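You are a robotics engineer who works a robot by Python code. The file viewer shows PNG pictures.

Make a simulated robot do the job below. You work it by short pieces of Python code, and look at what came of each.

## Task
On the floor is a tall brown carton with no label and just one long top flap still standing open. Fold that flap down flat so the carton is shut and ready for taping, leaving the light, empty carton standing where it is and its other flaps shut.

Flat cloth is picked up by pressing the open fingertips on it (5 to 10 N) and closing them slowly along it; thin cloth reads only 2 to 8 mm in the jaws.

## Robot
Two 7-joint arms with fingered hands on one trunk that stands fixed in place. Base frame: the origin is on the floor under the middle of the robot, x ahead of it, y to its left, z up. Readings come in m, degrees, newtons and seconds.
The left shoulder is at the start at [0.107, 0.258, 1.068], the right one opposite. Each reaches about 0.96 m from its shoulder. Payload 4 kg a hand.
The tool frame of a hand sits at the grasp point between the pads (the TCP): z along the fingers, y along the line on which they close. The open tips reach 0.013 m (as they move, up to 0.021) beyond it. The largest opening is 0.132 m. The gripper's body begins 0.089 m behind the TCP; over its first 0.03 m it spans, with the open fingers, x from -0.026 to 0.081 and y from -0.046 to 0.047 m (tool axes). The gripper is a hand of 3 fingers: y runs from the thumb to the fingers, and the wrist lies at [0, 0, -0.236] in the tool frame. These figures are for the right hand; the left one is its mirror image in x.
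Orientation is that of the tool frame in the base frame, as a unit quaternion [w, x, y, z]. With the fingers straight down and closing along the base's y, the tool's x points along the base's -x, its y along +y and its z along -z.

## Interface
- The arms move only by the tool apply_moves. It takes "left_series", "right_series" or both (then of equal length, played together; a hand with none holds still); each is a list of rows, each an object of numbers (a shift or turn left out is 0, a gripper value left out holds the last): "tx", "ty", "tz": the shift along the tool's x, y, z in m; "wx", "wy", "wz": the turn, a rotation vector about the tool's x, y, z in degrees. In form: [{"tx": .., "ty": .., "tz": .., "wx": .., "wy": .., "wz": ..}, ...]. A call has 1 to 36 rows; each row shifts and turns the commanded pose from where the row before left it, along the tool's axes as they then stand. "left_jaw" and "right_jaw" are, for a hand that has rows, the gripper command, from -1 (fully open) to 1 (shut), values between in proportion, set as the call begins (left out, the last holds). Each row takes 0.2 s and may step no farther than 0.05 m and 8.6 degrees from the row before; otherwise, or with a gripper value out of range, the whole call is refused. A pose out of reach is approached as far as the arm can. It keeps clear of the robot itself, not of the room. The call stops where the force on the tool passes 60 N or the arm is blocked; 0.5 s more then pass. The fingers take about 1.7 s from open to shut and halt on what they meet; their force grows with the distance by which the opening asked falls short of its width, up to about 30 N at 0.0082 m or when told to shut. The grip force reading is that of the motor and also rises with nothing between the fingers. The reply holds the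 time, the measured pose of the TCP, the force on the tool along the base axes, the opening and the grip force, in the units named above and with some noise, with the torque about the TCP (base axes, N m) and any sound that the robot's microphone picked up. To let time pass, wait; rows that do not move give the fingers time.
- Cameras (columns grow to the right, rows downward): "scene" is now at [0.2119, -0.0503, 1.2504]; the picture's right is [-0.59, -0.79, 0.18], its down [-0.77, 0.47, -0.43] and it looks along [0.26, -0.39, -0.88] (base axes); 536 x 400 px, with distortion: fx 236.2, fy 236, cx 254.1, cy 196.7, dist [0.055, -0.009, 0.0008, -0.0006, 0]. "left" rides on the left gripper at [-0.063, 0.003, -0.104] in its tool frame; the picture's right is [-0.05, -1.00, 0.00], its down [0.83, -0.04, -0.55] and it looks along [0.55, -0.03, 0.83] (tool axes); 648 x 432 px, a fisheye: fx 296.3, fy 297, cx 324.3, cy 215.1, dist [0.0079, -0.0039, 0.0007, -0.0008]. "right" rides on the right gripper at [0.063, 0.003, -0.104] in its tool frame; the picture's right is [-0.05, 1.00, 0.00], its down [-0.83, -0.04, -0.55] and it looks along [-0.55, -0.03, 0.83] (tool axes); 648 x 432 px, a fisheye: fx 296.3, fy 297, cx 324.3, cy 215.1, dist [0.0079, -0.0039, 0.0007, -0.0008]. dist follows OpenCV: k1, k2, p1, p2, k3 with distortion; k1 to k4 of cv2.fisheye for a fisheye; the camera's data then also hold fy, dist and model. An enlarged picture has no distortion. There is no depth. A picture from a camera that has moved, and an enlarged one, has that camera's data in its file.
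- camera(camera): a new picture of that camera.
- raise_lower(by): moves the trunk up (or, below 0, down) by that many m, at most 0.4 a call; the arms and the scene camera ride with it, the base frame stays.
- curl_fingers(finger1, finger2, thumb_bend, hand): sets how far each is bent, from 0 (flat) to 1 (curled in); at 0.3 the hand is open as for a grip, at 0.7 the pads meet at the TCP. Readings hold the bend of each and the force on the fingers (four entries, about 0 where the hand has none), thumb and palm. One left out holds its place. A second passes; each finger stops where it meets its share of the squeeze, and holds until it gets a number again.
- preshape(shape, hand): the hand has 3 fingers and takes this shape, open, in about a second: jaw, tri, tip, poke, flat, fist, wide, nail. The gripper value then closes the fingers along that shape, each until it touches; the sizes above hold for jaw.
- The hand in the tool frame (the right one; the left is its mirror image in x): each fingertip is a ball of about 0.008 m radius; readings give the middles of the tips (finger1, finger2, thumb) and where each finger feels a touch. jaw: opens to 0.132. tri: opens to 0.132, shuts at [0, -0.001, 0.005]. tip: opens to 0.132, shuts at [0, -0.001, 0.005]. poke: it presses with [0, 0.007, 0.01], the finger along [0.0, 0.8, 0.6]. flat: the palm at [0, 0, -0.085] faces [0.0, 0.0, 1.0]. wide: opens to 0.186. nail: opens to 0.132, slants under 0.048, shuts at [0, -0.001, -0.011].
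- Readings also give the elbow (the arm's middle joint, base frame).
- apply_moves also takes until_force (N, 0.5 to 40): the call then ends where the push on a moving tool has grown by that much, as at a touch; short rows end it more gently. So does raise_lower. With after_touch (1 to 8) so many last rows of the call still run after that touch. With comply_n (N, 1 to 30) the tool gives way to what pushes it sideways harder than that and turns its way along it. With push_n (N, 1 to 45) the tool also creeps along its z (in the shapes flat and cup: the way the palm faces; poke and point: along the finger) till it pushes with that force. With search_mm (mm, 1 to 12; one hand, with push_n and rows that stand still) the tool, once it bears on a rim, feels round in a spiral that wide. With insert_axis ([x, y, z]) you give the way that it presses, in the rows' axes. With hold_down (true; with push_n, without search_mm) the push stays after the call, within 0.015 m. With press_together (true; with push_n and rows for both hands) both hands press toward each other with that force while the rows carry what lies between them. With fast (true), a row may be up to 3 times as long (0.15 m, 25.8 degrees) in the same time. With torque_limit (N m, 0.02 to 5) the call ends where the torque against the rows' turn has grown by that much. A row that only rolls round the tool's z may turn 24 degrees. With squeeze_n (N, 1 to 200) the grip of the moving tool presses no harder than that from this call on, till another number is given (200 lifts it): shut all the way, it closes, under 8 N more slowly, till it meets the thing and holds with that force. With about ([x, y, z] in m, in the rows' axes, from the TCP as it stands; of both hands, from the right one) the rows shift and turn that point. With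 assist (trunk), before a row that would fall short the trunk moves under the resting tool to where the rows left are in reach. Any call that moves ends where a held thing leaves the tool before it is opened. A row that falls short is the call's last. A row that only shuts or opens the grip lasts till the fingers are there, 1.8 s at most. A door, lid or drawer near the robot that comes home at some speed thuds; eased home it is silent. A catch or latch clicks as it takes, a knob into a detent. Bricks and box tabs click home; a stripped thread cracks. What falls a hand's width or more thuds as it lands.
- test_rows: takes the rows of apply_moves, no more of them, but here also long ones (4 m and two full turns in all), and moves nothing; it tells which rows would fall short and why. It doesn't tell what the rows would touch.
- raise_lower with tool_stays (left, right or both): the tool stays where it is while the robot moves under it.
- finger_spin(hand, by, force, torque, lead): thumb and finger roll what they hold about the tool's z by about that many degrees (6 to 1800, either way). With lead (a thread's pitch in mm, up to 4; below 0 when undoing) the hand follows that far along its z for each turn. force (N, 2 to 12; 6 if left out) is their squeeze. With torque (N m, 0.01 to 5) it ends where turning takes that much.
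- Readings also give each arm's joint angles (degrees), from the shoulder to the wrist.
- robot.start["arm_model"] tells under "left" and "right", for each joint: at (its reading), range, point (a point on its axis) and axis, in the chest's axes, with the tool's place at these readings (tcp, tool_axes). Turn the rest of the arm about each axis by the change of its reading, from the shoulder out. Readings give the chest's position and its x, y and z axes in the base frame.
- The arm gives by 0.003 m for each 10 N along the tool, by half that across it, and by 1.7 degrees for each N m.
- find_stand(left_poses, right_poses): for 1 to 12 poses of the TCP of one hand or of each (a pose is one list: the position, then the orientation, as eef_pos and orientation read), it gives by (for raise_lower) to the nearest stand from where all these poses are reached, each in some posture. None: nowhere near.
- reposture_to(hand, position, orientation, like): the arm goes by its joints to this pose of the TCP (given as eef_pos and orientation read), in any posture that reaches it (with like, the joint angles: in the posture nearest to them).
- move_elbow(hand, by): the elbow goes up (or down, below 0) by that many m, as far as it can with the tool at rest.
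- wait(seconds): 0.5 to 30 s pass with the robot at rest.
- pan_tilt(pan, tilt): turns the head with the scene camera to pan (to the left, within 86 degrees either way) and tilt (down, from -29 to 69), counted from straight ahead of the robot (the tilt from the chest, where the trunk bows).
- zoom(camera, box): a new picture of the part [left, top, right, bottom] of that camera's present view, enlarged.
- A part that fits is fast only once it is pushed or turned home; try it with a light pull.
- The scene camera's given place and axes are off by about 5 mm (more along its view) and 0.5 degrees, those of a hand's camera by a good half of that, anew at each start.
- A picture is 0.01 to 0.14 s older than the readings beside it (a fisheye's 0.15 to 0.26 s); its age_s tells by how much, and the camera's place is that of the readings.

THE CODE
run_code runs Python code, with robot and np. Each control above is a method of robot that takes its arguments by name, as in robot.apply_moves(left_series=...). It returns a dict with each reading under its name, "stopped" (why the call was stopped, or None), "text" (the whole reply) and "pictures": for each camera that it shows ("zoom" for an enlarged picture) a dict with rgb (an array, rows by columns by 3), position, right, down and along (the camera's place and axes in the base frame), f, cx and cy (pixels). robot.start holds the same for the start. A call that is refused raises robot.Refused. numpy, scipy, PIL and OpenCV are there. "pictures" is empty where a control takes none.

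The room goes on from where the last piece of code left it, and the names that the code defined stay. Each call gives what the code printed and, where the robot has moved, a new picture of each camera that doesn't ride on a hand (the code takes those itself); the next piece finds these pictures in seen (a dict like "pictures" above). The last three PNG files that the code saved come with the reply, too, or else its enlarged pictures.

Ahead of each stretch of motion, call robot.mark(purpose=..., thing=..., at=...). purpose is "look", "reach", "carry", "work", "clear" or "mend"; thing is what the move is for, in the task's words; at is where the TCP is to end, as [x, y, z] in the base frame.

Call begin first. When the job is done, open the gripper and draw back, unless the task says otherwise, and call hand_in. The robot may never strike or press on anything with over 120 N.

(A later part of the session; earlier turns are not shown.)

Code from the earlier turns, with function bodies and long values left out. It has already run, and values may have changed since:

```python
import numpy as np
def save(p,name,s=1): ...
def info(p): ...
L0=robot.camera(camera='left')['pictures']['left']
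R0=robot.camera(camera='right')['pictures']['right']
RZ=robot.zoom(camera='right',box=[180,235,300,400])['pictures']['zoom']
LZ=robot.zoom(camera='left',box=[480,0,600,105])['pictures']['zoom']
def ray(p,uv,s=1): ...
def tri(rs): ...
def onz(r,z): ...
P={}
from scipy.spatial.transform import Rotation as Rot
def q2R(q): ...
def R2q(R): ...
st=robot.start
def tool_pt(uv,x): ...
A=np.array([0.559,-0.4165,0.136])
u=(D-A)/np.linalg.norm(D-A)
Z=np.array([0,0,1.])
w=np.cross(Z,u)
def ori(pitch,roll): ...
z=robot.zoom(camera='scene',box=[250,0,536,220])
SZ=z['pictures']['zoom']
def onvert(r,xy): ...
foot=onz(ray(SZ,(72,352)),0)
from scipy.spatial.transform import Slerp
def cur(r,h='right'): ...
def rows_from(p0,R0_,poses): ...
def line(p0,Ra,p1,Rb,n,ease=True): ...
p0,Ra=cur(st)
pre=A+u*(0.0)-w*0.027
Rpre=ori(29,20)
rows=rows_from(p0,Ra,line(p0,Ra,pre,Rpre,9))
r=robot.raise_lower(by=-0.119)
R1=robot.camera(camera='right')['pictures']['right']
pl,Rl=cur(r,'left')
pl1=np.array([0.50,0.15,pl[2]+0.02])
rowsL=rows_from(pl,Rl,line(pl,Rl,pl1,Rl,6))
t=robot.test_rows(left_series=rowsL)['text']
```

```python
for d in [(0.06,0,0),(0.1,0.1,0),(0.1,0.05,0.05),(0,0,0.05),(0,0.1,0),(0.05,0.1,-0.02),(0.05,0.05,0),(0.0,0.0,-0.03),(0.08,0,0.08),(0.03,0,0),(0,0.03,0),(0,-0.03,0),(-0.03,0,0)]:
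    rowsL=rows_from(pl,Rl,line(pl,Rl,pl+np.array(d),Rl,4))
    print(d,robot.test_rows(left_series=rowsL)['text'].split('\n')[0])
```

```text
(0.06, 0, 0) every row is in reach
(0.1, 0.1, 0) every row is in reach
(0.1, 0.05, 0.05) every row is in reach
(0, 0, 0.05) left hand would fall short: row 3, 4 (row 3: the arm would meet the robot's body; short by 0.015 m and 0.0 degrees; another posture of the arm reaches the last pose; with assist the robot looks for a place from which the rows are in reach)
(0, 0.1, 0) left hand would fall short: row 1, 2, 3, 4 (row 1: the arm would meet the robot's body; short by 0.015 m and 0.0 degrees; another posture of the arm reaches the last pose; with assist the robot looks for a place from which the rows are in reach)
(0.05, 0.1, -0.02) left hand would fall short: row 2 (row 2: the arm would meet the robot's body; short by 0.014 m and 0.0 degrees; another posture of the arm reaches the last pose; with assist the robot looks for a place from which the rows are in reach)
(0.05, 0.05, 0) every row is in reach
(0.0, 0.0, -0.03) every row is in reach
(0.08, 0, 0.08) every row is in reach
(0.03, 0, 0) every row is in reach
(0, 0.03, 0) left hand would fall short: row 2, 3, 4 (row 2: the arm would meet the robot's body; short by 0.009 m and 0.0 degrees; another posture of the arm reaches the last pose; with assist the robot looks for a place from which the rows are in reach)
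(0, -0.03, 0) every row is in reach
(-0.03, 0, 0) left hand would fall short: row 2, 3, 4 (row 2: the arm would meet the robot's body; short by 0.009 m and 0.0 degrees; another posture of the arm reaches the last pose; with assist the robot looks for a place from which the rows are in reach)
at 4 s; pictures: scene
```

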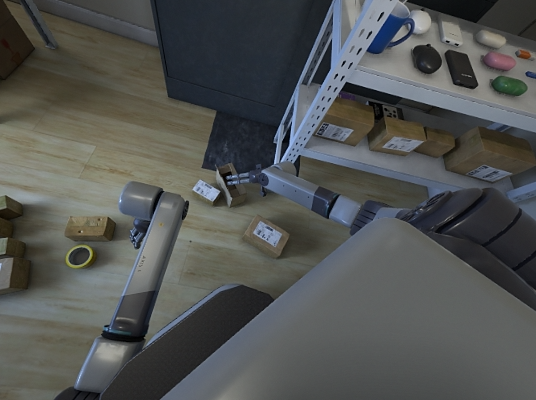

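```python
pl1=pl+np.array([0.14,0.06,0.02])
rowsL=rows_from(pl,Rl,line(pl,Rl,pl1,Rl,5))
t=robot.test_rows(left_series=rowsL)['text'];print(t)
assert t.startswith('every row')
robot.mark(purpose='mend',thing='idle left arm, out of the way of the trunk',at=[float(x) for x in pl1])
r=robot.apply_moves(left_series=rowsL)
def show(r,keys=('stopped','right_eef_pos','right_orientation','right_ft_force','right_ft_torque','right_bend','right_finger forces','right_fingertips','right_joint angles','right_elbow','trunk travel left (down, up)')):
    for k in keys: print(k,r.get(k))
    for l in r['text'].split('\n'):
        if any(s in l for s in('reach','sound','touch','hear','short')): print('>>',l)
print(r['stopped'],r['left_eef_pos'],r['left_elbow'],r['left_joint angles'],r['trunk travel left (down, up)'])
assert r['stopped'] is None
robot.mark(purpose='reach',thing='open long flap of the tall brown carton',at=[0.553,-0.441,0.228])
r=robot.raise_lower(by=float(r['trunk travel left (down, up)'][0]))
print(r['text'])
R2=robot.camera(camera='right')['pictures']['right'];save(R2,'R2.png',2)
```

```text
every row is in reach
left fingertips at the last pose, as now bent (base frame): [[0.639, 0.087, 0.477], [0.615, 0.087, 0.477], [0.627, -0.062, 0.478]]
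None [0.6272, 0.0117, 0.4825] [0.2841, 0.1788, 0.7649] [44.8, -10.4, -36.0, 61.6, 7.2, -88.5, 126.5] [-0.104, 0.358]
time: 7.9
left_eef_pos: [0.6255, 0.012, 0.3817]
left_orientation: [0.001, 0.0, 1.0, 0.001]
left_ft_force: [-0.1, -0.2, -0.8]
left_ft_torque: [-0.01, -0.02, 0.0]
left_grip_width: 0.1317
left_grasp_force: 0.0
left_shape: jaw
left_bend: [0.3, 0.3, 0.3]
left_finger forces: [0.0, 0.0, 0.1, 0.0, 0.0, 0.1]
left_fingertips: [[-0.0119, 0.0744, 0.0046], [0.0123, 0.0735, 0.0055], [-0.0001, -0.0753, 0.004]]
left_joint angles: [45.9, -8.5, -36.6, 81.8, 2.0, -98.7, 127.8]
left_elbow: [0.2864, 0.1889, 0.5933]
right_eef_pos: [0.5539, -0.4426, 0.2296]
right_orientation: [0.259, 0.119, 0.947, 0.146]
right_ft_force: [-0.1, 0.5, -1.3]
right_ft_torque: [0.05, -0.02, 0.04]
right_grip_width: 0.132
right_grasp_force: 0.0
right_shape: jaw
right_bend: [0.3, 0.3, 0.3]
right_finger forces: [0.0, 0.1, 0.0, 0.0, 0.1, 0.0]
right_fingertips: [[0.0121, 0.0741, 0.005], [-0.0126, 0.0742, 0.0047], [-0.0001, -0.0745, 0.0038]]
right_joint angles: [15.9, 51.6, -31.7, 87.2, 40.9, -15.0, -52.7]
right_elbow: [0.1442, -0.513, 0.6858]
trunk travel left (down, up): [0.0, 0.462]
chest position: [0.1472, -0.002, 0.9291]
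chest axes: [[0.8565, 0.001, -0.5161], [0.0, 1.0, 0.0019], [0.5161, -0.0016, 0.8565]]
head pan, tilt: [-37.8, 50.1]
at 8 s; pictures: scene, R2.png
```

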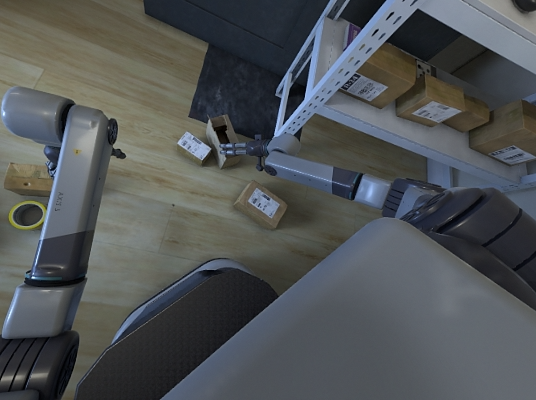

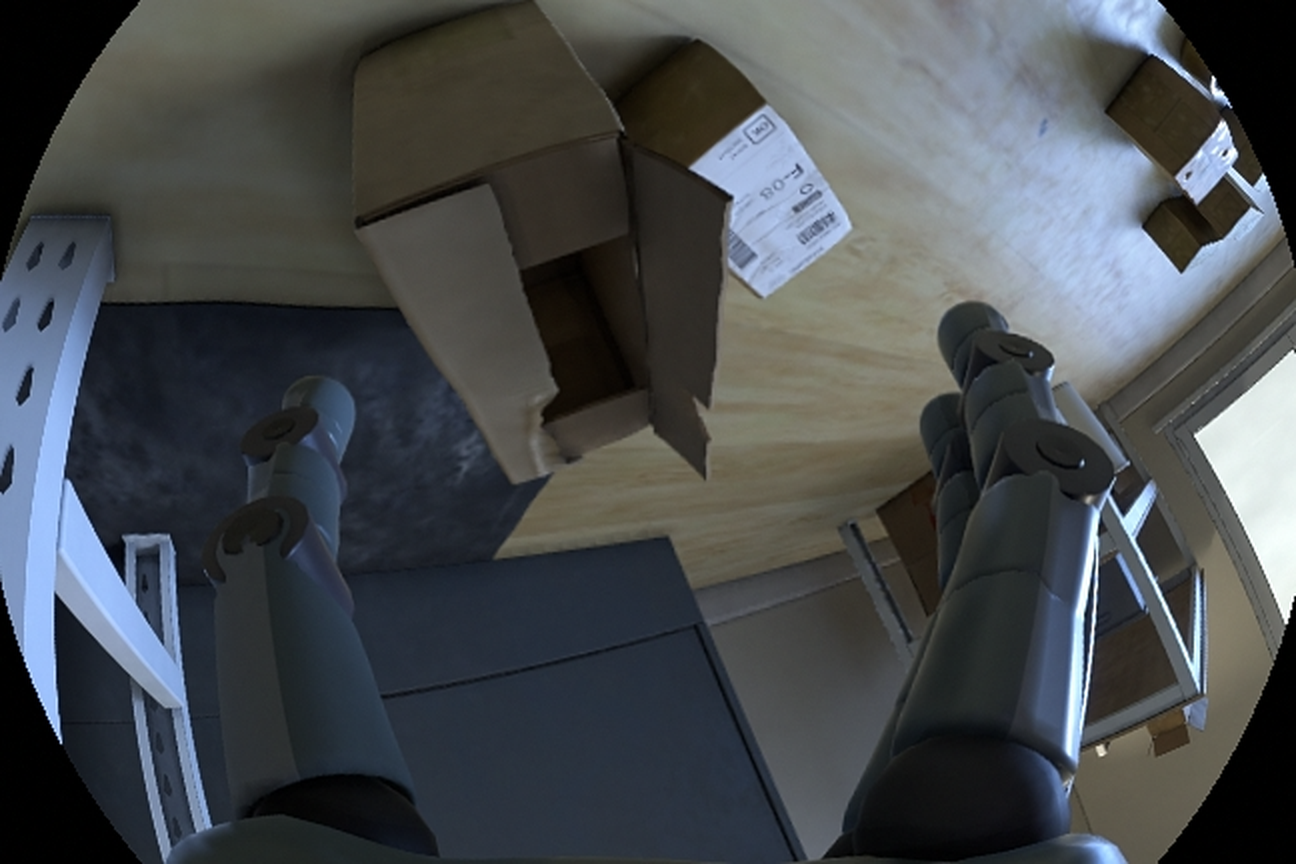

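```python
def proj(p,X,s=1):
    d=np.array(X)-p['position'];c=np.array([d@p['right'],d@p['down'],d@p['along']])
    if p.get('model')=='fisheye':
        rr=np.hypot(c[0],c[1]);th=np.arctan2(rr,c[2]);k=p['dist']
        td=th*(1+k[0]*th**2+k[1]*th**4+k[2]*th**6+k[3]*th**8)
        uv=np.array([p['cx']+p['f']*td*c[0]/rr,p['cy']+p['fy']*td*c[1]/rr])
    else: uv=np.array([p['cx']+p['f']*c[0]/c[2],p['cy']+p['f']*c[1]/c[2]])
    return (uv+0.5)*s-0.5
def tips(r):
    p,R=cur(r);return [p+R@np.array(t) for t in r['right_fingertips']]
print([proj(R2,t,2).round() for t in tips(r)])
RZ2=robot.zoom(camera='right',box=[160,0,400,250])['pictures']['zoom'];save(RZ2,'RZ2.png',2)
L2=robot.camera(camera='left')['pictures']['left'];save(L2,'L2.png',2)
print([proj(L2,P[k]).round() for k in 'ABCDEFG'])
```

```text
[array([975., 332.]), array([955., 425.]), array([335., 410.])]
[array([578., 176.]), array([600., 188.]), array([640.,  98.]), array([618.,  78.]), array([589., 187.]), array([632.,  81.]), array([537., 147.])]
at 8 s; pictures: RZ2.png, L2.png
```

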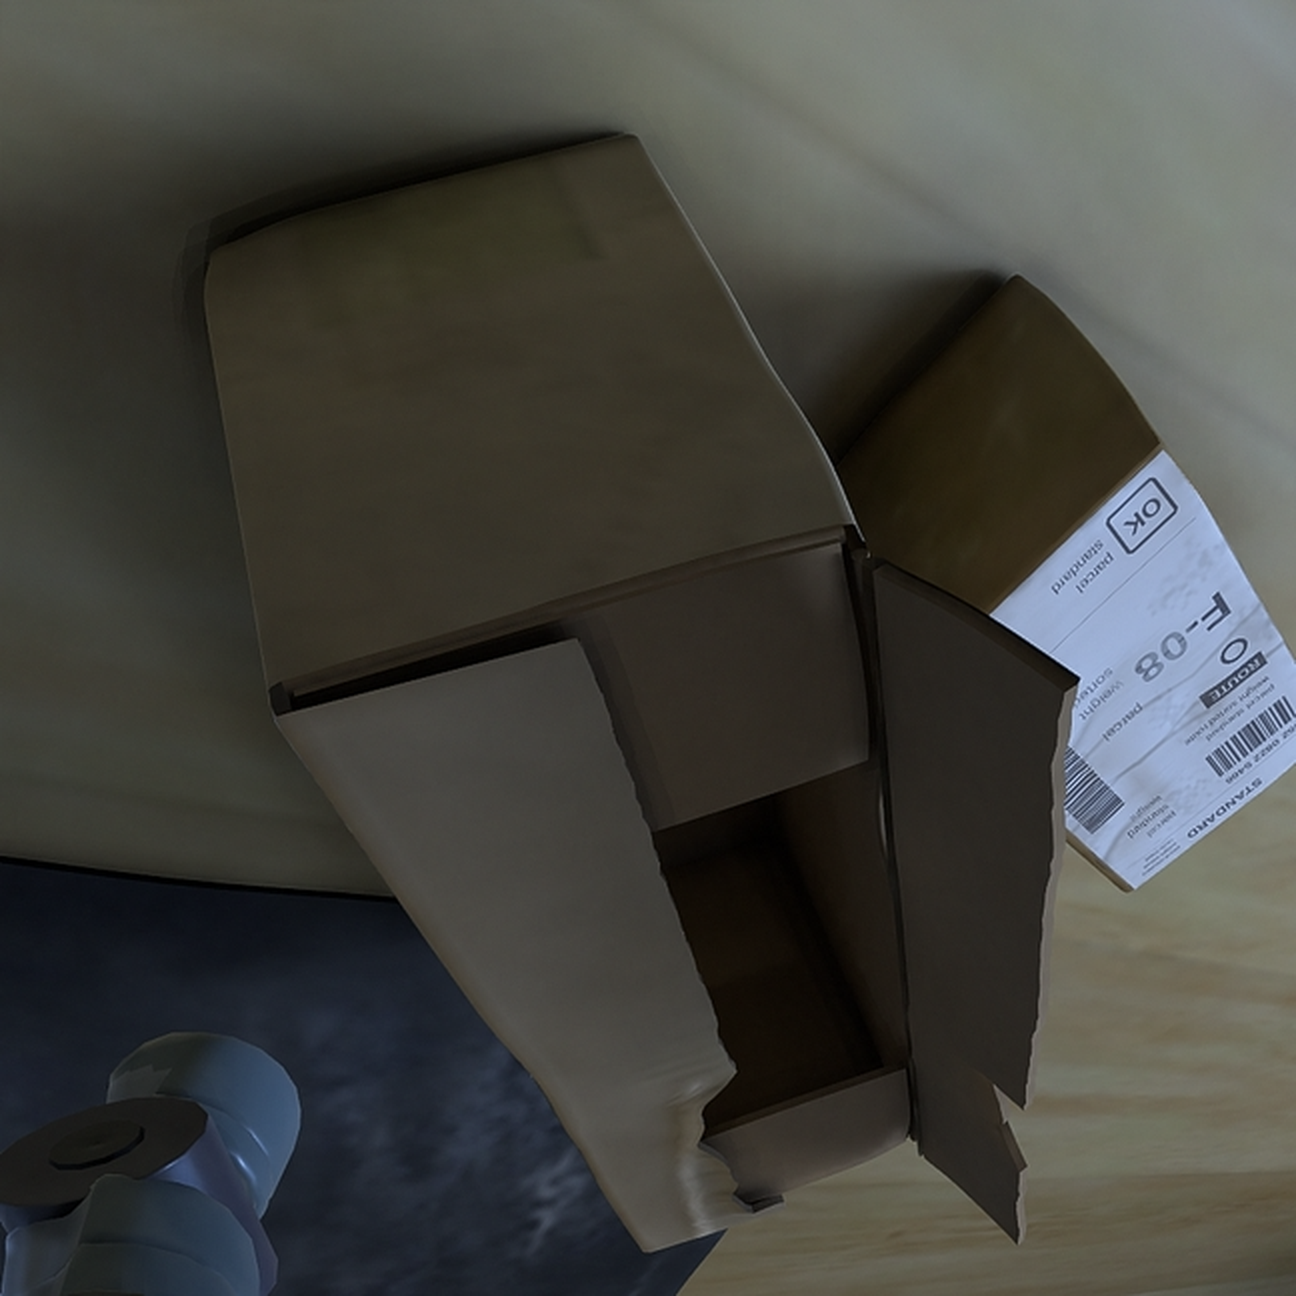

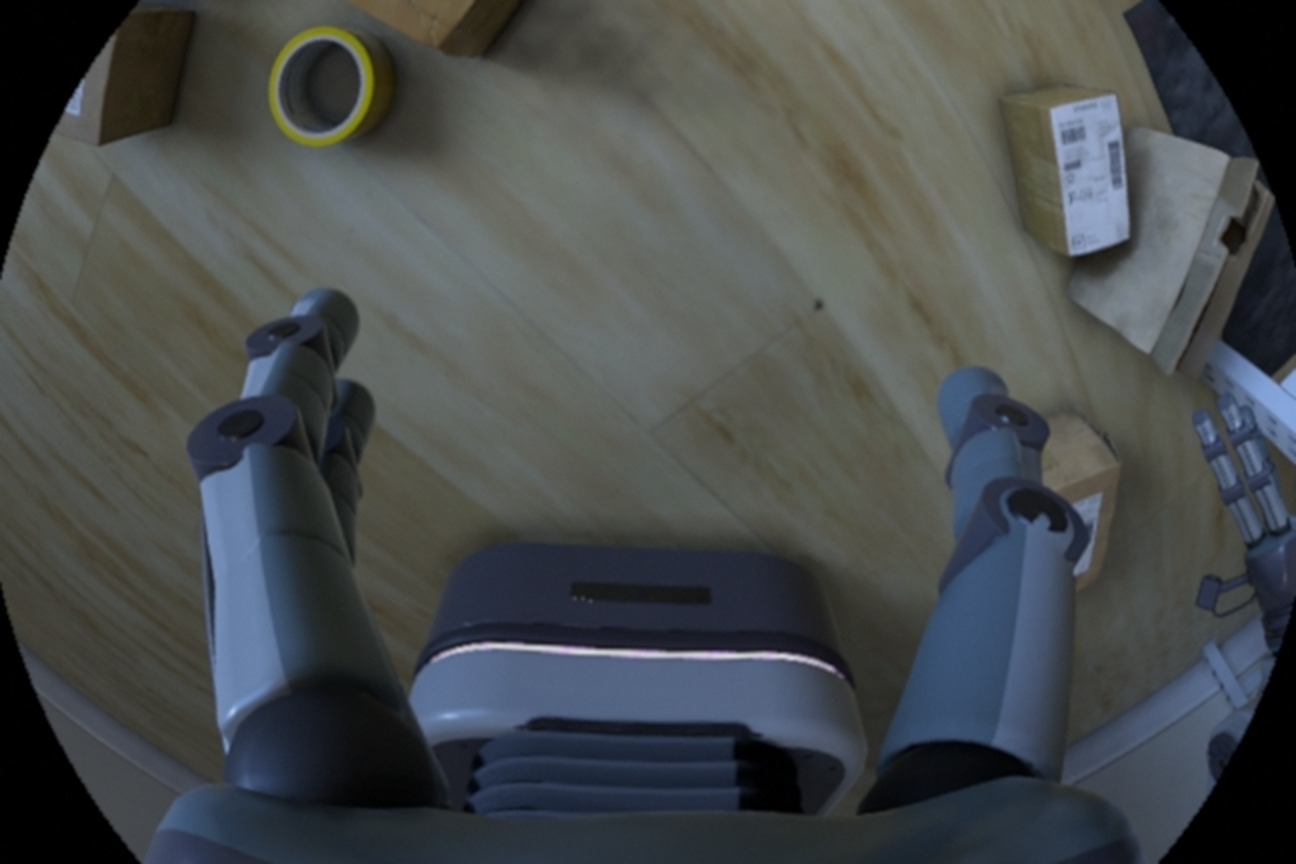

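```python
obs={'A':[(RZ,(850,503)),(RZ2,(853,526)),(R1,(537,20)),(LZ,(418,1144))],
'hingeN':[(RZ,(848,530)),(RZ2,(877,563)),(R1,(541,27)),(LZ,(423,1142))],
'Btop':[(RZ,(467,497)),(RZ2,(276,714)),(R1,(350,86)),(LZ,(556,1187))],
'C':[(RZ,(565,931)),(RZ2,(646,1251)),(R1,(472,343)),(LZ,(990,612))],
'hingeF':[(RZ,(864,950)),(RZ2,(922,1155)),(R1,(590,295)),(LZ,(799,553))],
'E':[(RZ,(881,686)),(RZ2,(1071,685)),(R1,(602,48)),(LZ,(463,1140))],
'F':[(RZ,(896,1096)),(RZ2,(1020,1243)),(R1,(632,331)),(LZ,(918,451))],
'H':[(RZ,(652,516)),(RZ2,(577,639)),(R1,(443,54)),(LZ,(498,1168))],
'G':[(RZ,(947,117)),(RZ2,(636,136)),(LZ,(247,1139))],
'notch':[(RZ,(888,950)),(RZ2,(1025,1108)),(R1,(619,244)),(LZ,(692,792))],
'shortN':[(RZ,(845,622)),(RZ2,(868,760)),(R1,(549,99))]}
Q={}
def loc(X): d=np.array(X)-A;return np.array([d@u,d@w,X[2]]).round(4)
for k,v in obs.items():
    X,e=tri([ray(p,uv,2) for p,uv in v]);Q[k]=X
    X2,e2=tri([ray(p,uv,2) for p,uv in v if p is not LZ])
    print(k,X.round(4),loc(X),e,'| right only',loc(X2),e2)
def W(s,t,z):
    X=A+u*s+w*t;X[2]=z;return X
pc,Rc=cur(r)
TH=np.array([0,-0.0745,0.004])
for s in (0.03,0.05,0.07,0.09):
  for pitch in (20,29):
    Rg=ori(pitch,19);pg=W(s,-0.093,0.128)-Rg@TH
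    print(s,pitch,robot.test_rows(right_series=rows_from(pc,Rc,line(pc,Rc,pg,Rg,6)))['text'].split('\n')[0])
```

```text
A [ 0.5576 -0.4154  0.136 ] [-0.0016  0.0008  0.136 ] [0.8, 0.8, 1.9, 1.0] | right only [-0.0038  0.0003  0.1387] [0.5, 0.9, 1.0]
hingeN [ 0.5593 -0.4147  0.1414] [0.     0.0019 0.1414] [1.4, 1.9, 2.2, 1.9] | right only [-0.0024  0.001   0.1451] [0.7, 1.6, 1.5]
Btop [ 0.5444 -0.4986  0.1389] [-0.0015 -0.0833  0.1389] [2.4, 1.9, 1.6, 3.5] | right only [-0.0045 -0.0828  0.1443] [0.9, 0.8, 0.7]
C [ 0.7318 -0.5267  0.1417] [ 0.188  -0.0816  0.1417] [1.3, 2.7, 1.2, 3.2] | right only [ 0.1805 -0.0809  0.147 ] [1.0, 1.2, 0.4]
hingeF [ 0.7408 -0.4437  0.1435] [0.1838 0.0018 0.1435] [2.1, 4.3, 3.8, 4.3] | right only [0.1738 0.0002 0.1505] [2.6, 2.4, 2.7]
E [ 0.5601 -0.4002  0.1792] [-0.0014  0.0162  0.1792] [1.5, 0.9, 1.3, 1.6] | right only [-0.0037  0.0152  0.182 ] [0.4, 0.5, 0.6]
F [ 0.7454 -0.4294  0.1794] [0.1861 0.0167 0.1794] [1.2, 3.5, 3.4, 2.8] | right only [0.1778 0.0151 0.1841] [2.2, 2.0, 2.5]
H [ 0.5507 -0.4577  0.1423] [-0.0017 -0.042   0.1423] [1.2, 1.2, 1.4, 1.6] | right only [-0.0035 -0.0422  0.1452] [0.7, 0.9, 0.8]
G [ 0.5575 -0.4133  0.0044] [-0.002   0.0029  0.0044] [0.7, 0.3, 0.5] | right only [-0.003   0.0027  0.0062] [0.2, 0.2]
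notch [ 0.6707 -0.4189  0.1782] [0.1106 0.0153 0.1782] [1.3, 2.9, 2.8, 2.8] | right only [0.1057 0.0139 0.1821] [1.8, 1.7, 2.1]
shortN [ 0.595  -0.4238  0.1418] [ 0.0367 -0.0015  0.1418] [0.8, 1.3, 1.1] | right only [ 0.0367 -0.0015  0.1418] [0.8, 1.3, 1.1]
0.03 20 every row is in reach
0.03 29 every row is in reach
0.05 20 every row is in reach
0.05 29 every row is in reach
0.07 20 every row is in reach
0.07 29 every row is in reach
0.09 20 every row is in reach
0.09 29 every row is in reach
at 8 s; pictures: scene
```

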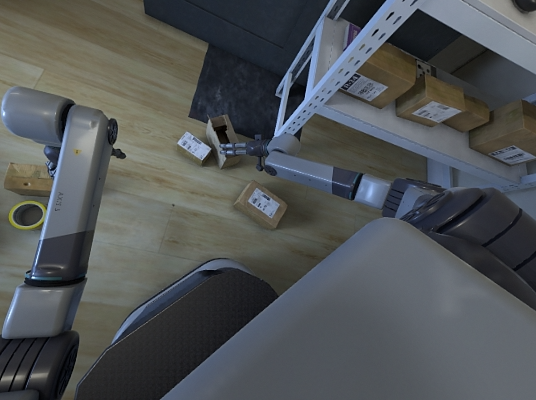

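```python
Rg=ori(21,20)
pg=W(0.062,-0.094,0.132)-Rg@TH
pm=W(0.050,-0.100,0.156)-Rg@TH
# smooth curve through the via point
n=8;sl=Slerp([0,1],Rot.from_matrix([Rc,Rg]));poses=[]
ctrl=2*pm-0.5*(pc+pg); ctrl=W(0.058,-0.103,0.165)-Rg@TH
for i in range(1,n+1):
    t=i/n;t=0.4*t+0.6*np.sin(t*np.pi/2)
    poses.append(((1-t)**2*pc+2*t*(1-t)*ctrl+t*t*pg,sl(min(1,t)).as_matrix()))
for p_,R_ in poses: print(loc(p_+R_@TH),loc(p_+R_@np.array([0.012,0.074,0.005])))
rows=rows_from(pc,Rc,poses)
t=robot.test_rows(right_series=rows)['text'];print(t);assert t.startswith('every row')
robot.mark(purpose='reach',thing='open long flap of the tall brown carton',at=[float(x) for x in pg])
r=robot.apply_moves(right_series=rows,squeeze_n=8)
show(r);print([loc(t) for t in tips(r)])
R3=robot.camera(camera='right')['pictures']['right'];save(R3,'R3.png',2)
LZ3=robot.zoom(camera='left',box=[510,50,648,230])['pictures']['zoom'];save(LZ3,'LZ3.png',1.5)
SZ3=robot.zoom(camera='scene',box=[175,100,275,180])['pictures']['zoom'];save(SZ3,'SZ3.png',2)
```

```text
[ 0.0186 -0.0976  0.1892] [0.0086 0.0443 0.2335]
[ 0.0329 -0.0987  0.1777] [0.0227 0.0431 0.2223]
[ 0.0438 -0.0989  0.167 ] [0.0335 0.0428 0.2119]
[ 0.0516 -0.0985  0.1573] [0.0411 0.0431 0.2025]
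[ 0.0567 -0.0975  0.1489] [0.0461 0.044  0.1942]
[ 0.0598 -0.0963  0.1417] [0.0491 0.0451 0.1873]
[ 0.0613 -0.0951  0.1361] [0.0505 0.0463 0.1818]
[ 0.062 -0.094  0.132] [0.0512 0.0473 0.1779]
every row is in reach
right fingertips at the last pose, as now bent (base frame): [[0.617, -0.377, 0.176], [0.639, -0.384, 0.184], [0.606, -0.519, 0.13]]
stopped None
right_eef_pos [0.6147, -0.4494, 0.1582]
right_orientation [0.196, 0.109, 0.962, 0.156]
right_ft_force [-0.4, 0.0, -0.1]
right_ft_torque [-0.01, 0.0, 0.02]
right_bend [0.3, 0.3, 0.3]
right_finger forces [0.0, 0.0, 0.1, 0.0, 0.0, 0.1]
right_fingertips [[0.0121, 0.0741, 0.005], [-0.0126, 0.0742, 0.0047], [-0.0001, -0.0745, 0.0038]]
right_joint angles [46.6, 43.8, -54.1, 58.7, 85.2, -21.4, -90.1]
right_elbow [0.2667, -0.476, 0.6599]
trunk travel left (down, up) [0.0, 0.462]
[array([0.0508, 0.049 , 0.1751]), array([0.0737, 0.0459, 0.1839]), array([ 0.0617, -0.0925,  0.1294])]
at 11 s; pictures: scene, R3.png, LZ3.png, SZ3.png
```

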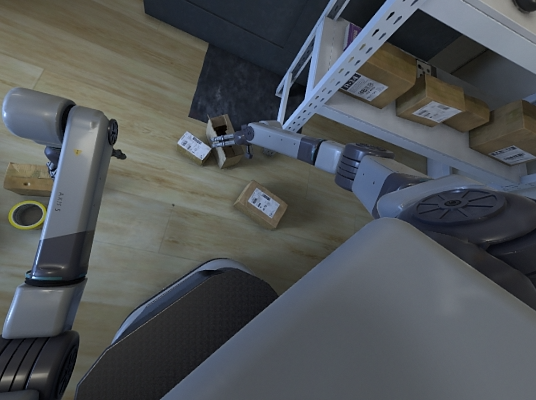

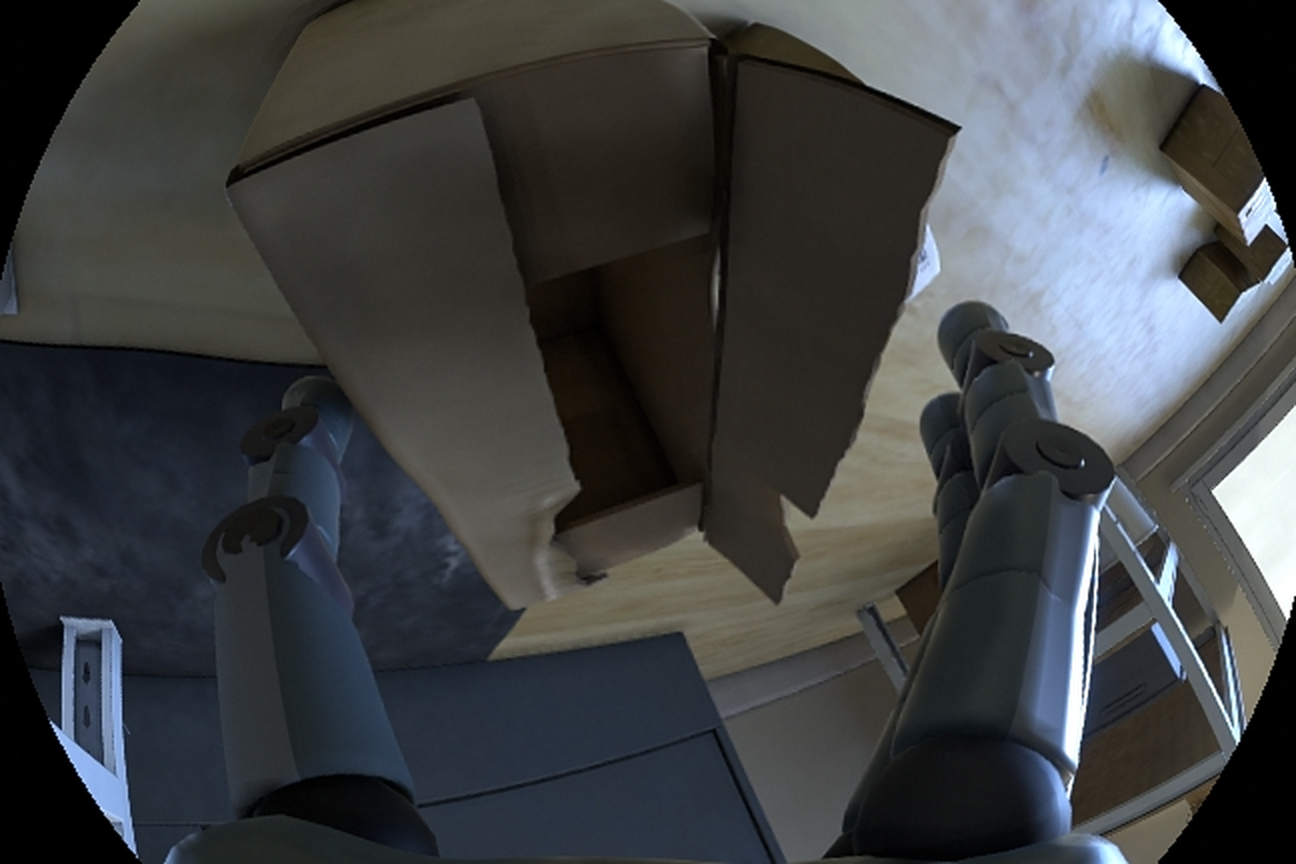

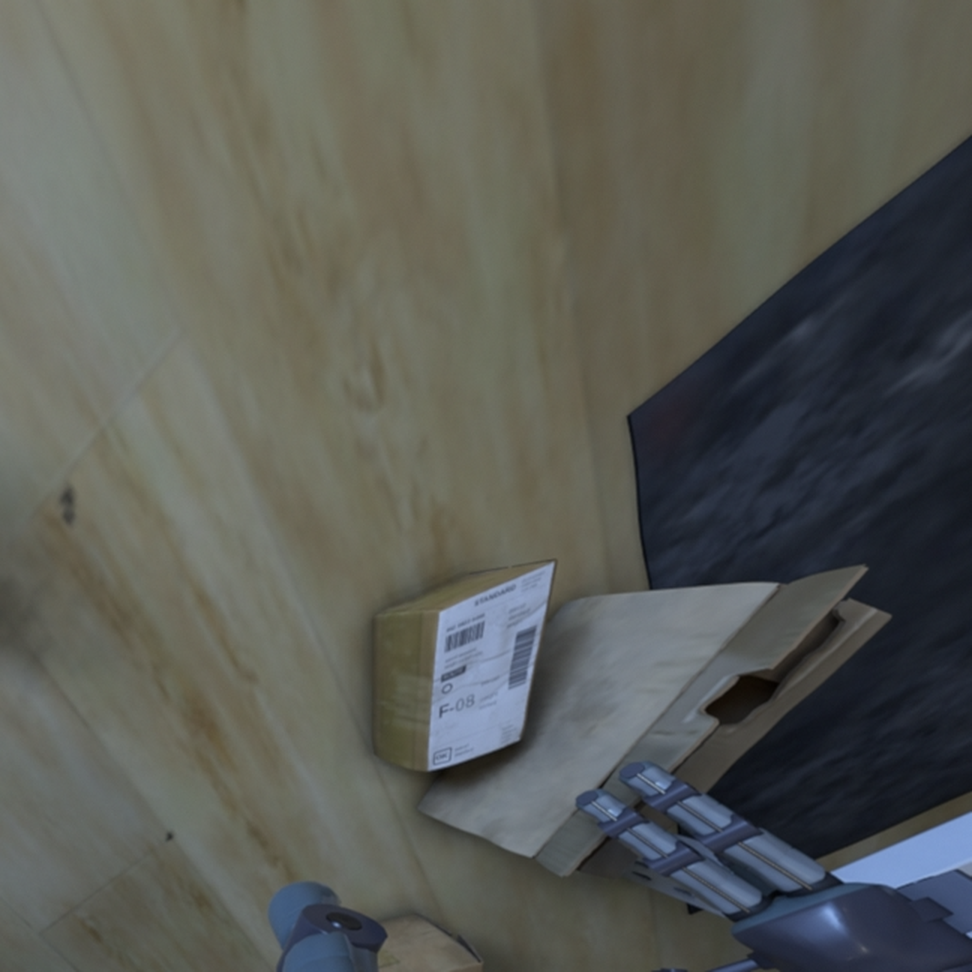

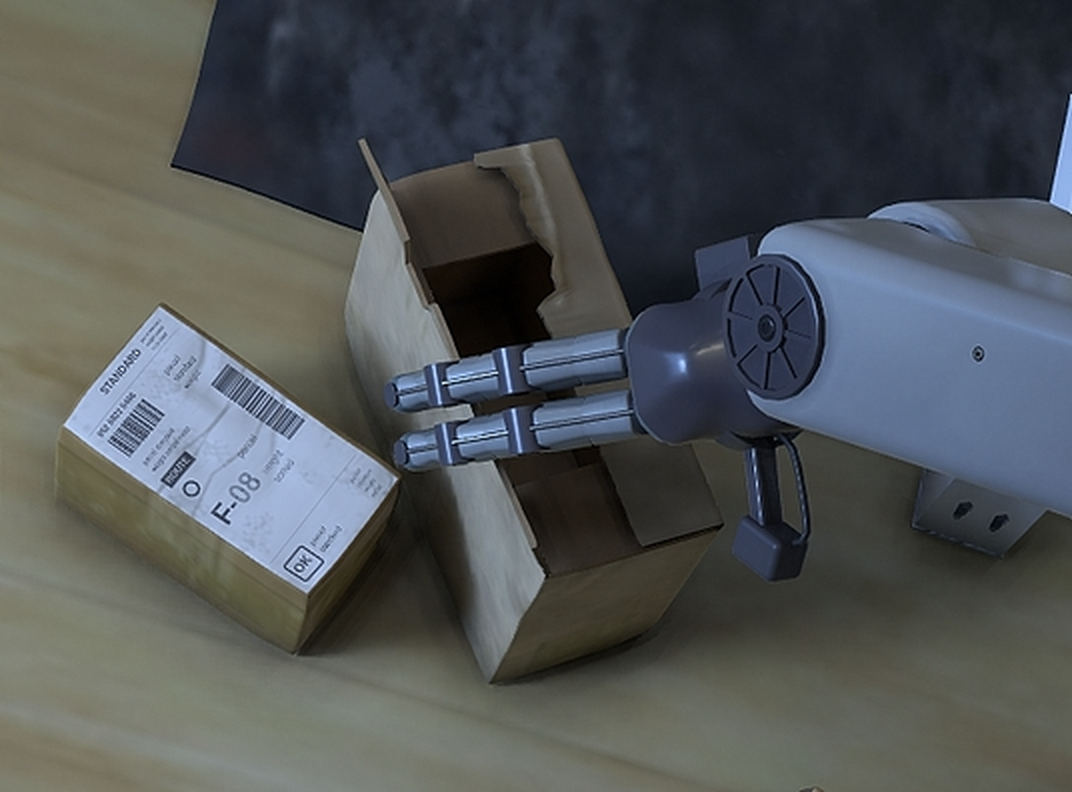

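```python
robot.mark(purpose='work',thing='fold the open long flap of the carton',at=[float(x) for x in r['right_eef_pos']])
r=robot.curl_fingers(finger1=0.55,finger2=0.56,hand='right')
print(r['text'][r['text'].find('right_eef_pos'):]);print([loc(t) for t in tips(r)])
R4=robot.camera(camera='right')['pictures']['right'];save(R4,'R4.png',2)
SZ4=robot.zoom(camera='scene',box=[175,100,275,180])['pictures']['zoom'];save(SZ4,'SZ4.png',2)
```

```text
right_eef_pos: [0.6145, -0.4494, 0.1581]
right_orientation: [0.196, 0.109, 0.962, 0.156]
right_ft_force: [-0.2, 0.5, 0.5]
right_mean force: [0.03, -0.06, 0.0]
right_ft_torque: [0.01, 0.01, 0.02]
right_grip_width: 0.1177
right_grasp_force: 0.5
right_shape: fingers
right_bend: [0.4, 0.4, 0.31]
right_finger forces: [0.0, 0.4, 0.1, 0.1, 0.0, 0.0]
right_fingertips: [[0.0123, 0.0571, 0.011], [-0.012, 0.055, 0.0103], [-0.0001, -0.0745, 0.0038]]
right_touch: [-, [-0.0118, 0.0489, 0.0037], -]
right_joint angles: [46.6, 43.8, -54.1, 58.7, 85.2, -21.4, -90.1]
right_elbow: [0.2667, -0.476, 0.6599]
trunk travel left (down, up): [0.0, 0.462]
chest position: [0.1479, -0.0011, 0.9286]
chest axes: [[0.8555, 0.001, -0.5178], [0.0, 1.0, 0.0019], [0.5178, -0.0016, 0.8555]]
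head pan, tilt: [-37.8, 50.1]
[array([0.0526, 0.035 , 0.1638]), array([0.0749, 0.0297, 0.1721]), array([ 0.0615, -0.0925,  0.1293])]
at 12 s; pictures: scene, R4.png, SZ4.png
```

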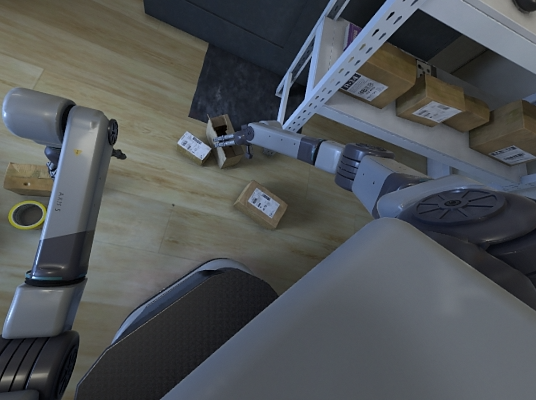

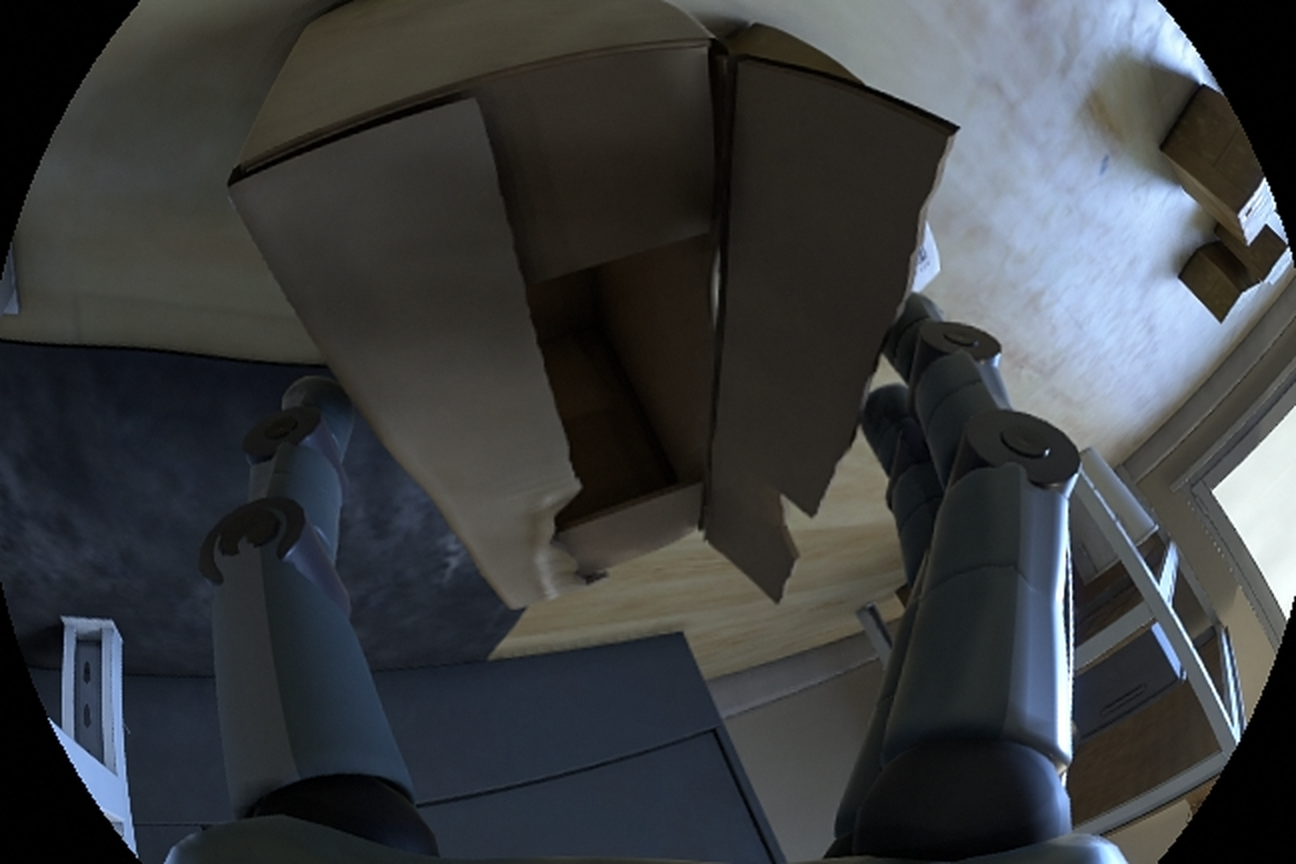

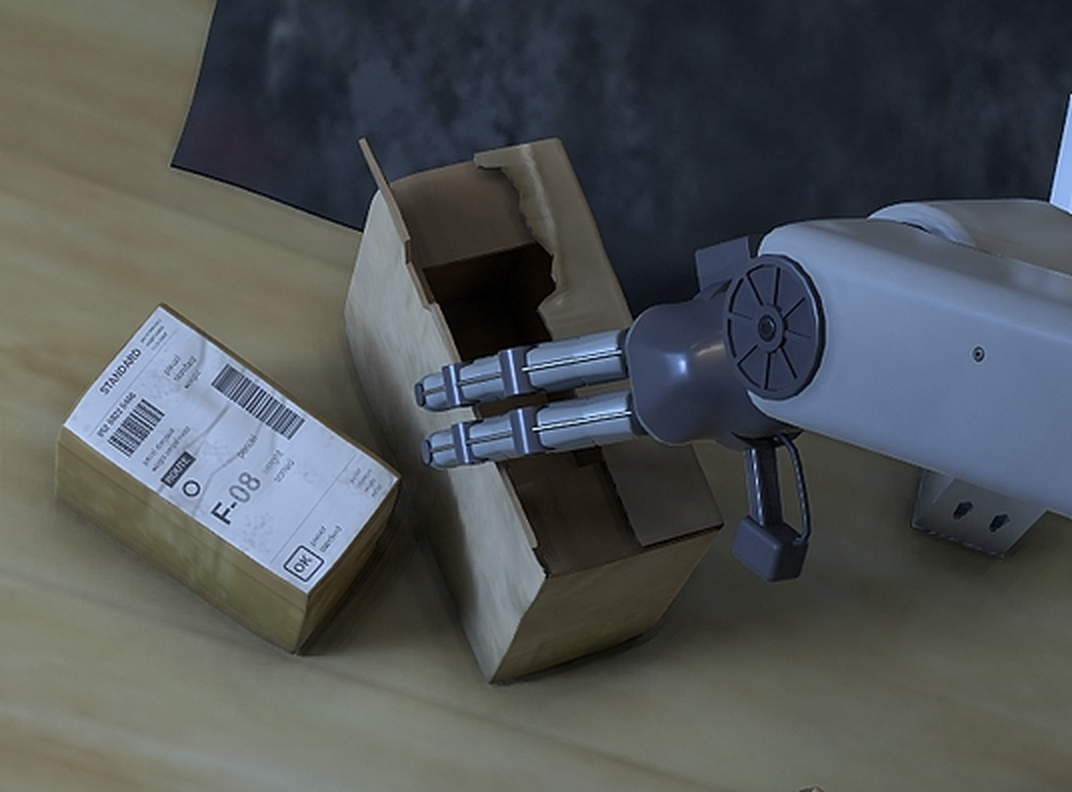

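```python
c=robot.camera(camera='right');print(c['text']);R5=c['pictures']['right'];save(R5,'R5.png',2)
print(r['text'][:400])
```

```text
taken
time: 11.8
left_eef_pos: [0.6264, 0.0121, 0.3788]
left_orientation: [0.0, 0.0, 1.0, 0.001]
left_ft_force: [0.2, -0.8, 0.6]
left_mean force: [-0.16, -0.14, 0.02]
left_ft_torque: [-0.02, 0.04, -0.02]
left_grip_width: 0.1317
left_grasp_force: 0.1
left_shape: jaw
left_bend: [0.3, 0.3, 0.3]
left_finger forces: [0.1, 0.1, 0.0, 0.0, 0.0, 0.1]
left_fingertips: [[-0.0119, 0.0744, 0.0046], [0.0123, 0.0735,
at 12 s; pictures: R5.png
```

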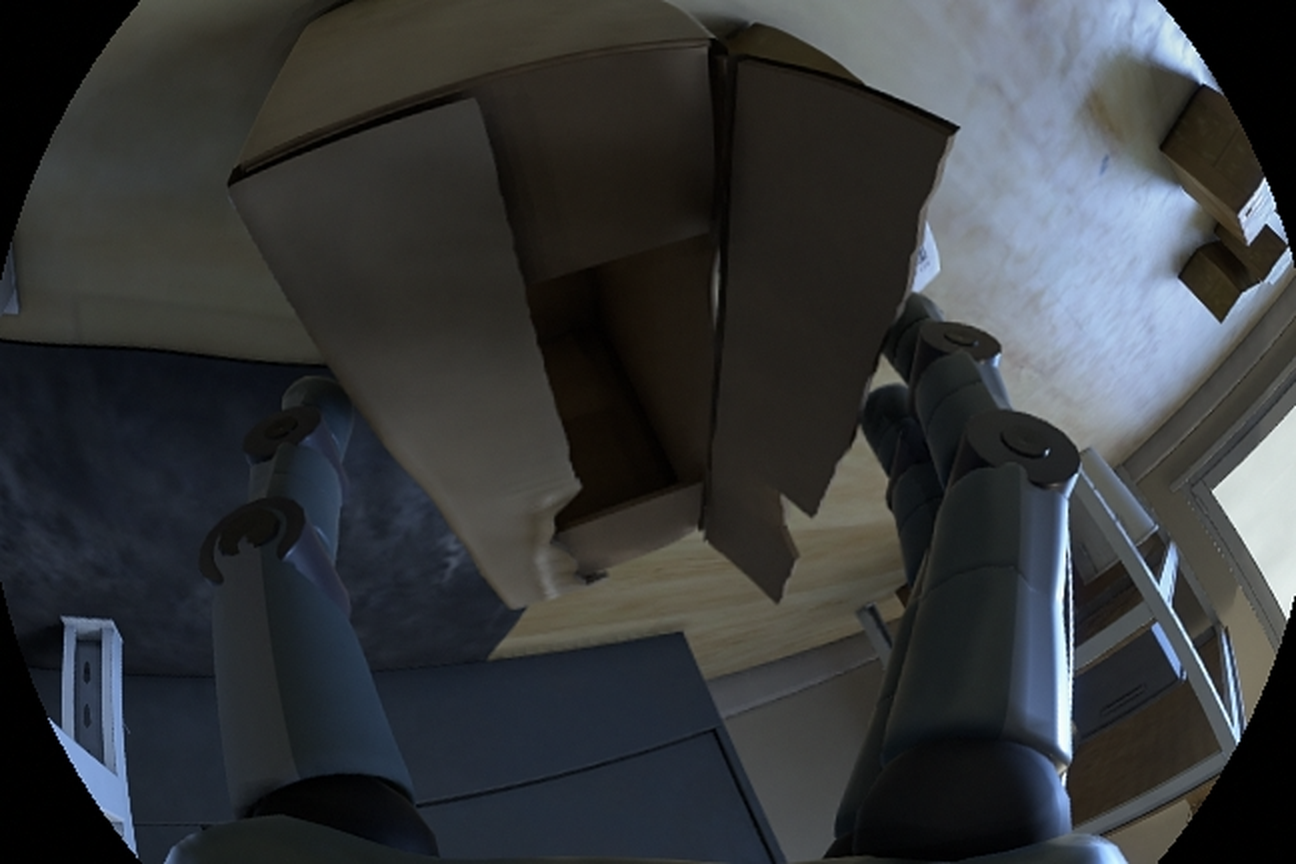

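```python
r=robot.wait(seconds=1.0)
def rs(r):
    t=r['text'];print('stopped',r['stopped'],t[:t.find('\n')]);print(t[t.find('right_eef_pos'):t.find('right_joint angles')],t[t.find('head pan'):]);print([loc(x) for x in tips(r)])
rs(r)
R5=robot.camera(camera='right')['pictures']['right'];save(R5,'R5.png',2)
```

```text
stopped None time: 12.8
right_eef_pos: [0.6145, -0.4495, 0.158]
right_orientation: [0.196, 0.109, 0.962, 0.156]
right_ft_force: [0.3, 0.0, -1.0]
right_mean force: [-0.11, 0.32, 0.37]
right_ft_torque: [0.0, 0.01, 0.0]
right_grip_width: 0.115
right_grasp_force: 0.1
right_shape: fingers
right_bend: [0.41, 0.44, 0.31]
right_finger forces: [0.1, 0.3, 0.1, 0.0, 0.0, 0.0]
right_fingertips: [[0.0119, 0.0541, 0.0115], [-0.0116, 0.0486, 0.0114], [-0.0001, -0.0745, 0.0038]]
 head pan, tilt: [-37.8, 50.1]
[array([0.0532, 0.0322, 0.1624]), array([0.075 , 0.024 , 0.1687]), array([ 0.0615, -0.0926,  0.1292])]
at 13 s; pictures: scene, R5.png
```

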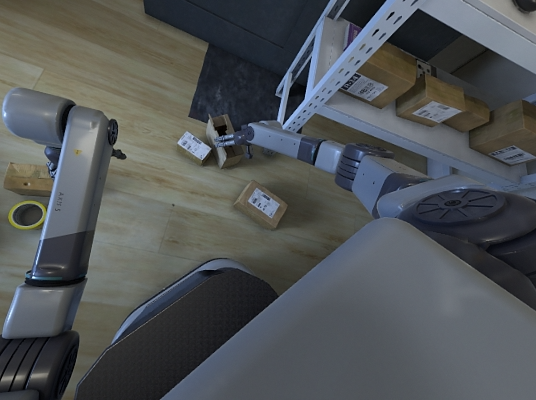

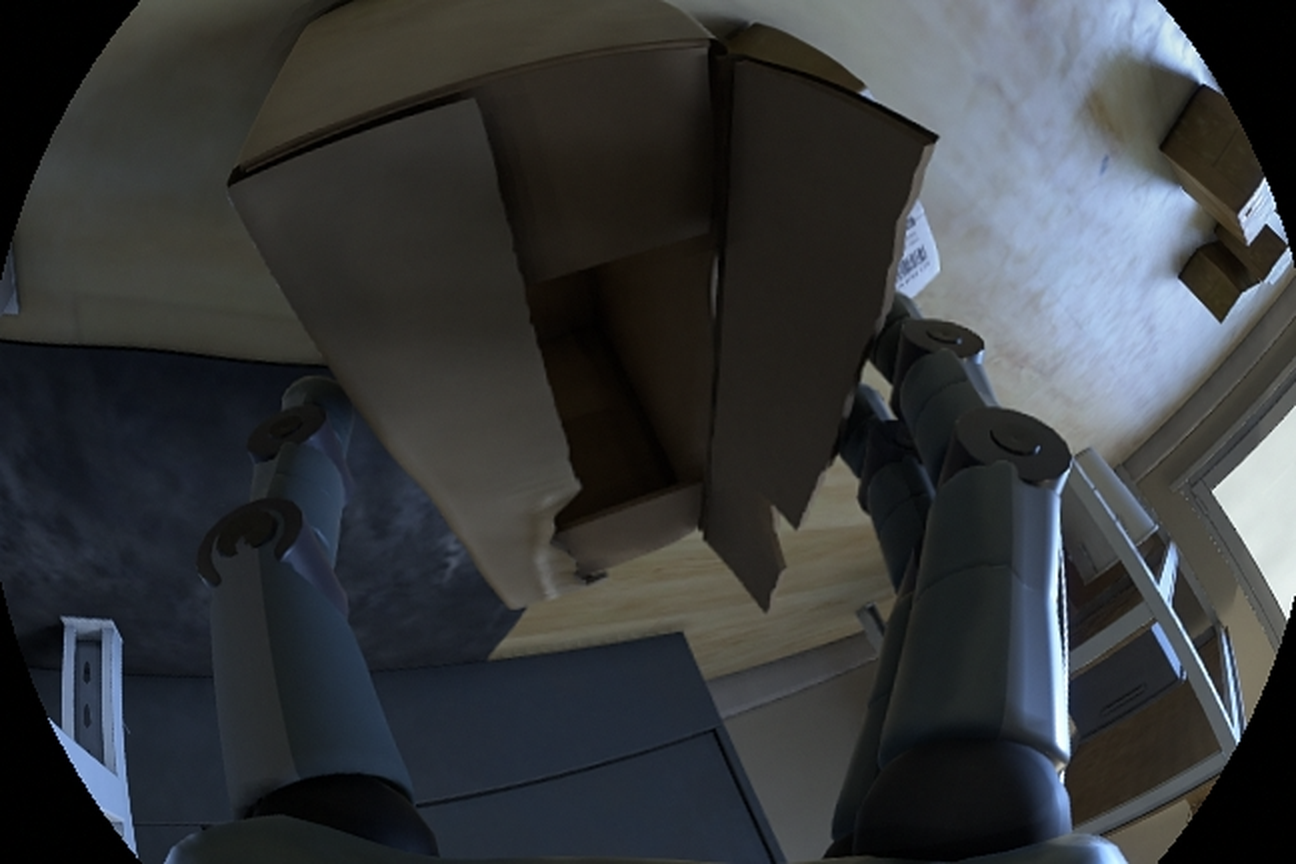

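```python
r=robot.curl_fingers(finger1=0.66,finger2=0.70,hand='right');rs(r)
for i in range(3):
    if max(r['right_finger forces'])>2.5 or r['right_bend'][1]>0.68: break
    r=robot.wait(seconds=1.0)
    print(r['time'],r['right_bend'],r['right_finger forces'],r.get('right_mean force'),r.get('right_touch'),[loc(x) for x in tips(r)])
R6=robot.camera(camera='right')['pictures']['right'];save(R6,'R6.png',2)
SZ6=robot.zoom(camera='scene',box=[175,100,275,180])['pictures']['zoom'];save(SZ6,'SZ6.png',2)
```

```text
stopped None time: 14.1
right_eef_pos: [0.6145, -0.4494, 0.1581]
right_orientation: [0.196, 0.109, 0.962, 0.156]
right_ft_force: [-0.7, 0.4, 1.3]
right_mean force: [-0.01, 0.04, 0.03]
right_ft_torque: [0.0, 0.0, -0.03]
right_grip_width: 0.0942
right_grasp_force: 0.1
right_shape: fingers
right_bend: [0.53, 0.55, 0.32]
right_finger forces: [0.1, 0.3, 0.0, 0.0, 0.1, 0.0]
right_fingertips: [[0.0115, 0.0328, 0.0107], [-0.0119, 0.0303, 0.0119], [-0.0001, -0.0745, 0.0038]]
right_touch: [-, [-0.0119, 0.0234, 0.0104], -]
 head pan, tilt: [-37.8, 50.1]
[array([0.0532, 0.0119, 0.156 ]), array([0.0754, 0.007 , 0.1622]), array([ 0.0615, -0.0925,  0.1293])]
15.1 [0.62, 0.67, 0.32] [0.0, 0.2, 0.0, 0.0, 0.1, 0.0] [0.23, -0.08, 0.1] None [array([ 0.0515, -0.    ,  0.1534]), array([ 0.0734, -0.0115,  0.1604]), array([ 0.0611, -0.0947,  0.1286])]
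16.1 [0.66, 0.69, 0.32] [0.1, 0.1, 0.0, 0.0, 0.1, 0.0] [0.07, 0.28, -0.02] None [array([ 0.0505, -0.0065,  0.1547]), array([ 0.0735, -0.0155,  0.1603]), array([ 0.0615, -0.093 ,  0.1295])]
at 16 s; pictures: scene, R6.png, SZ6.png
```

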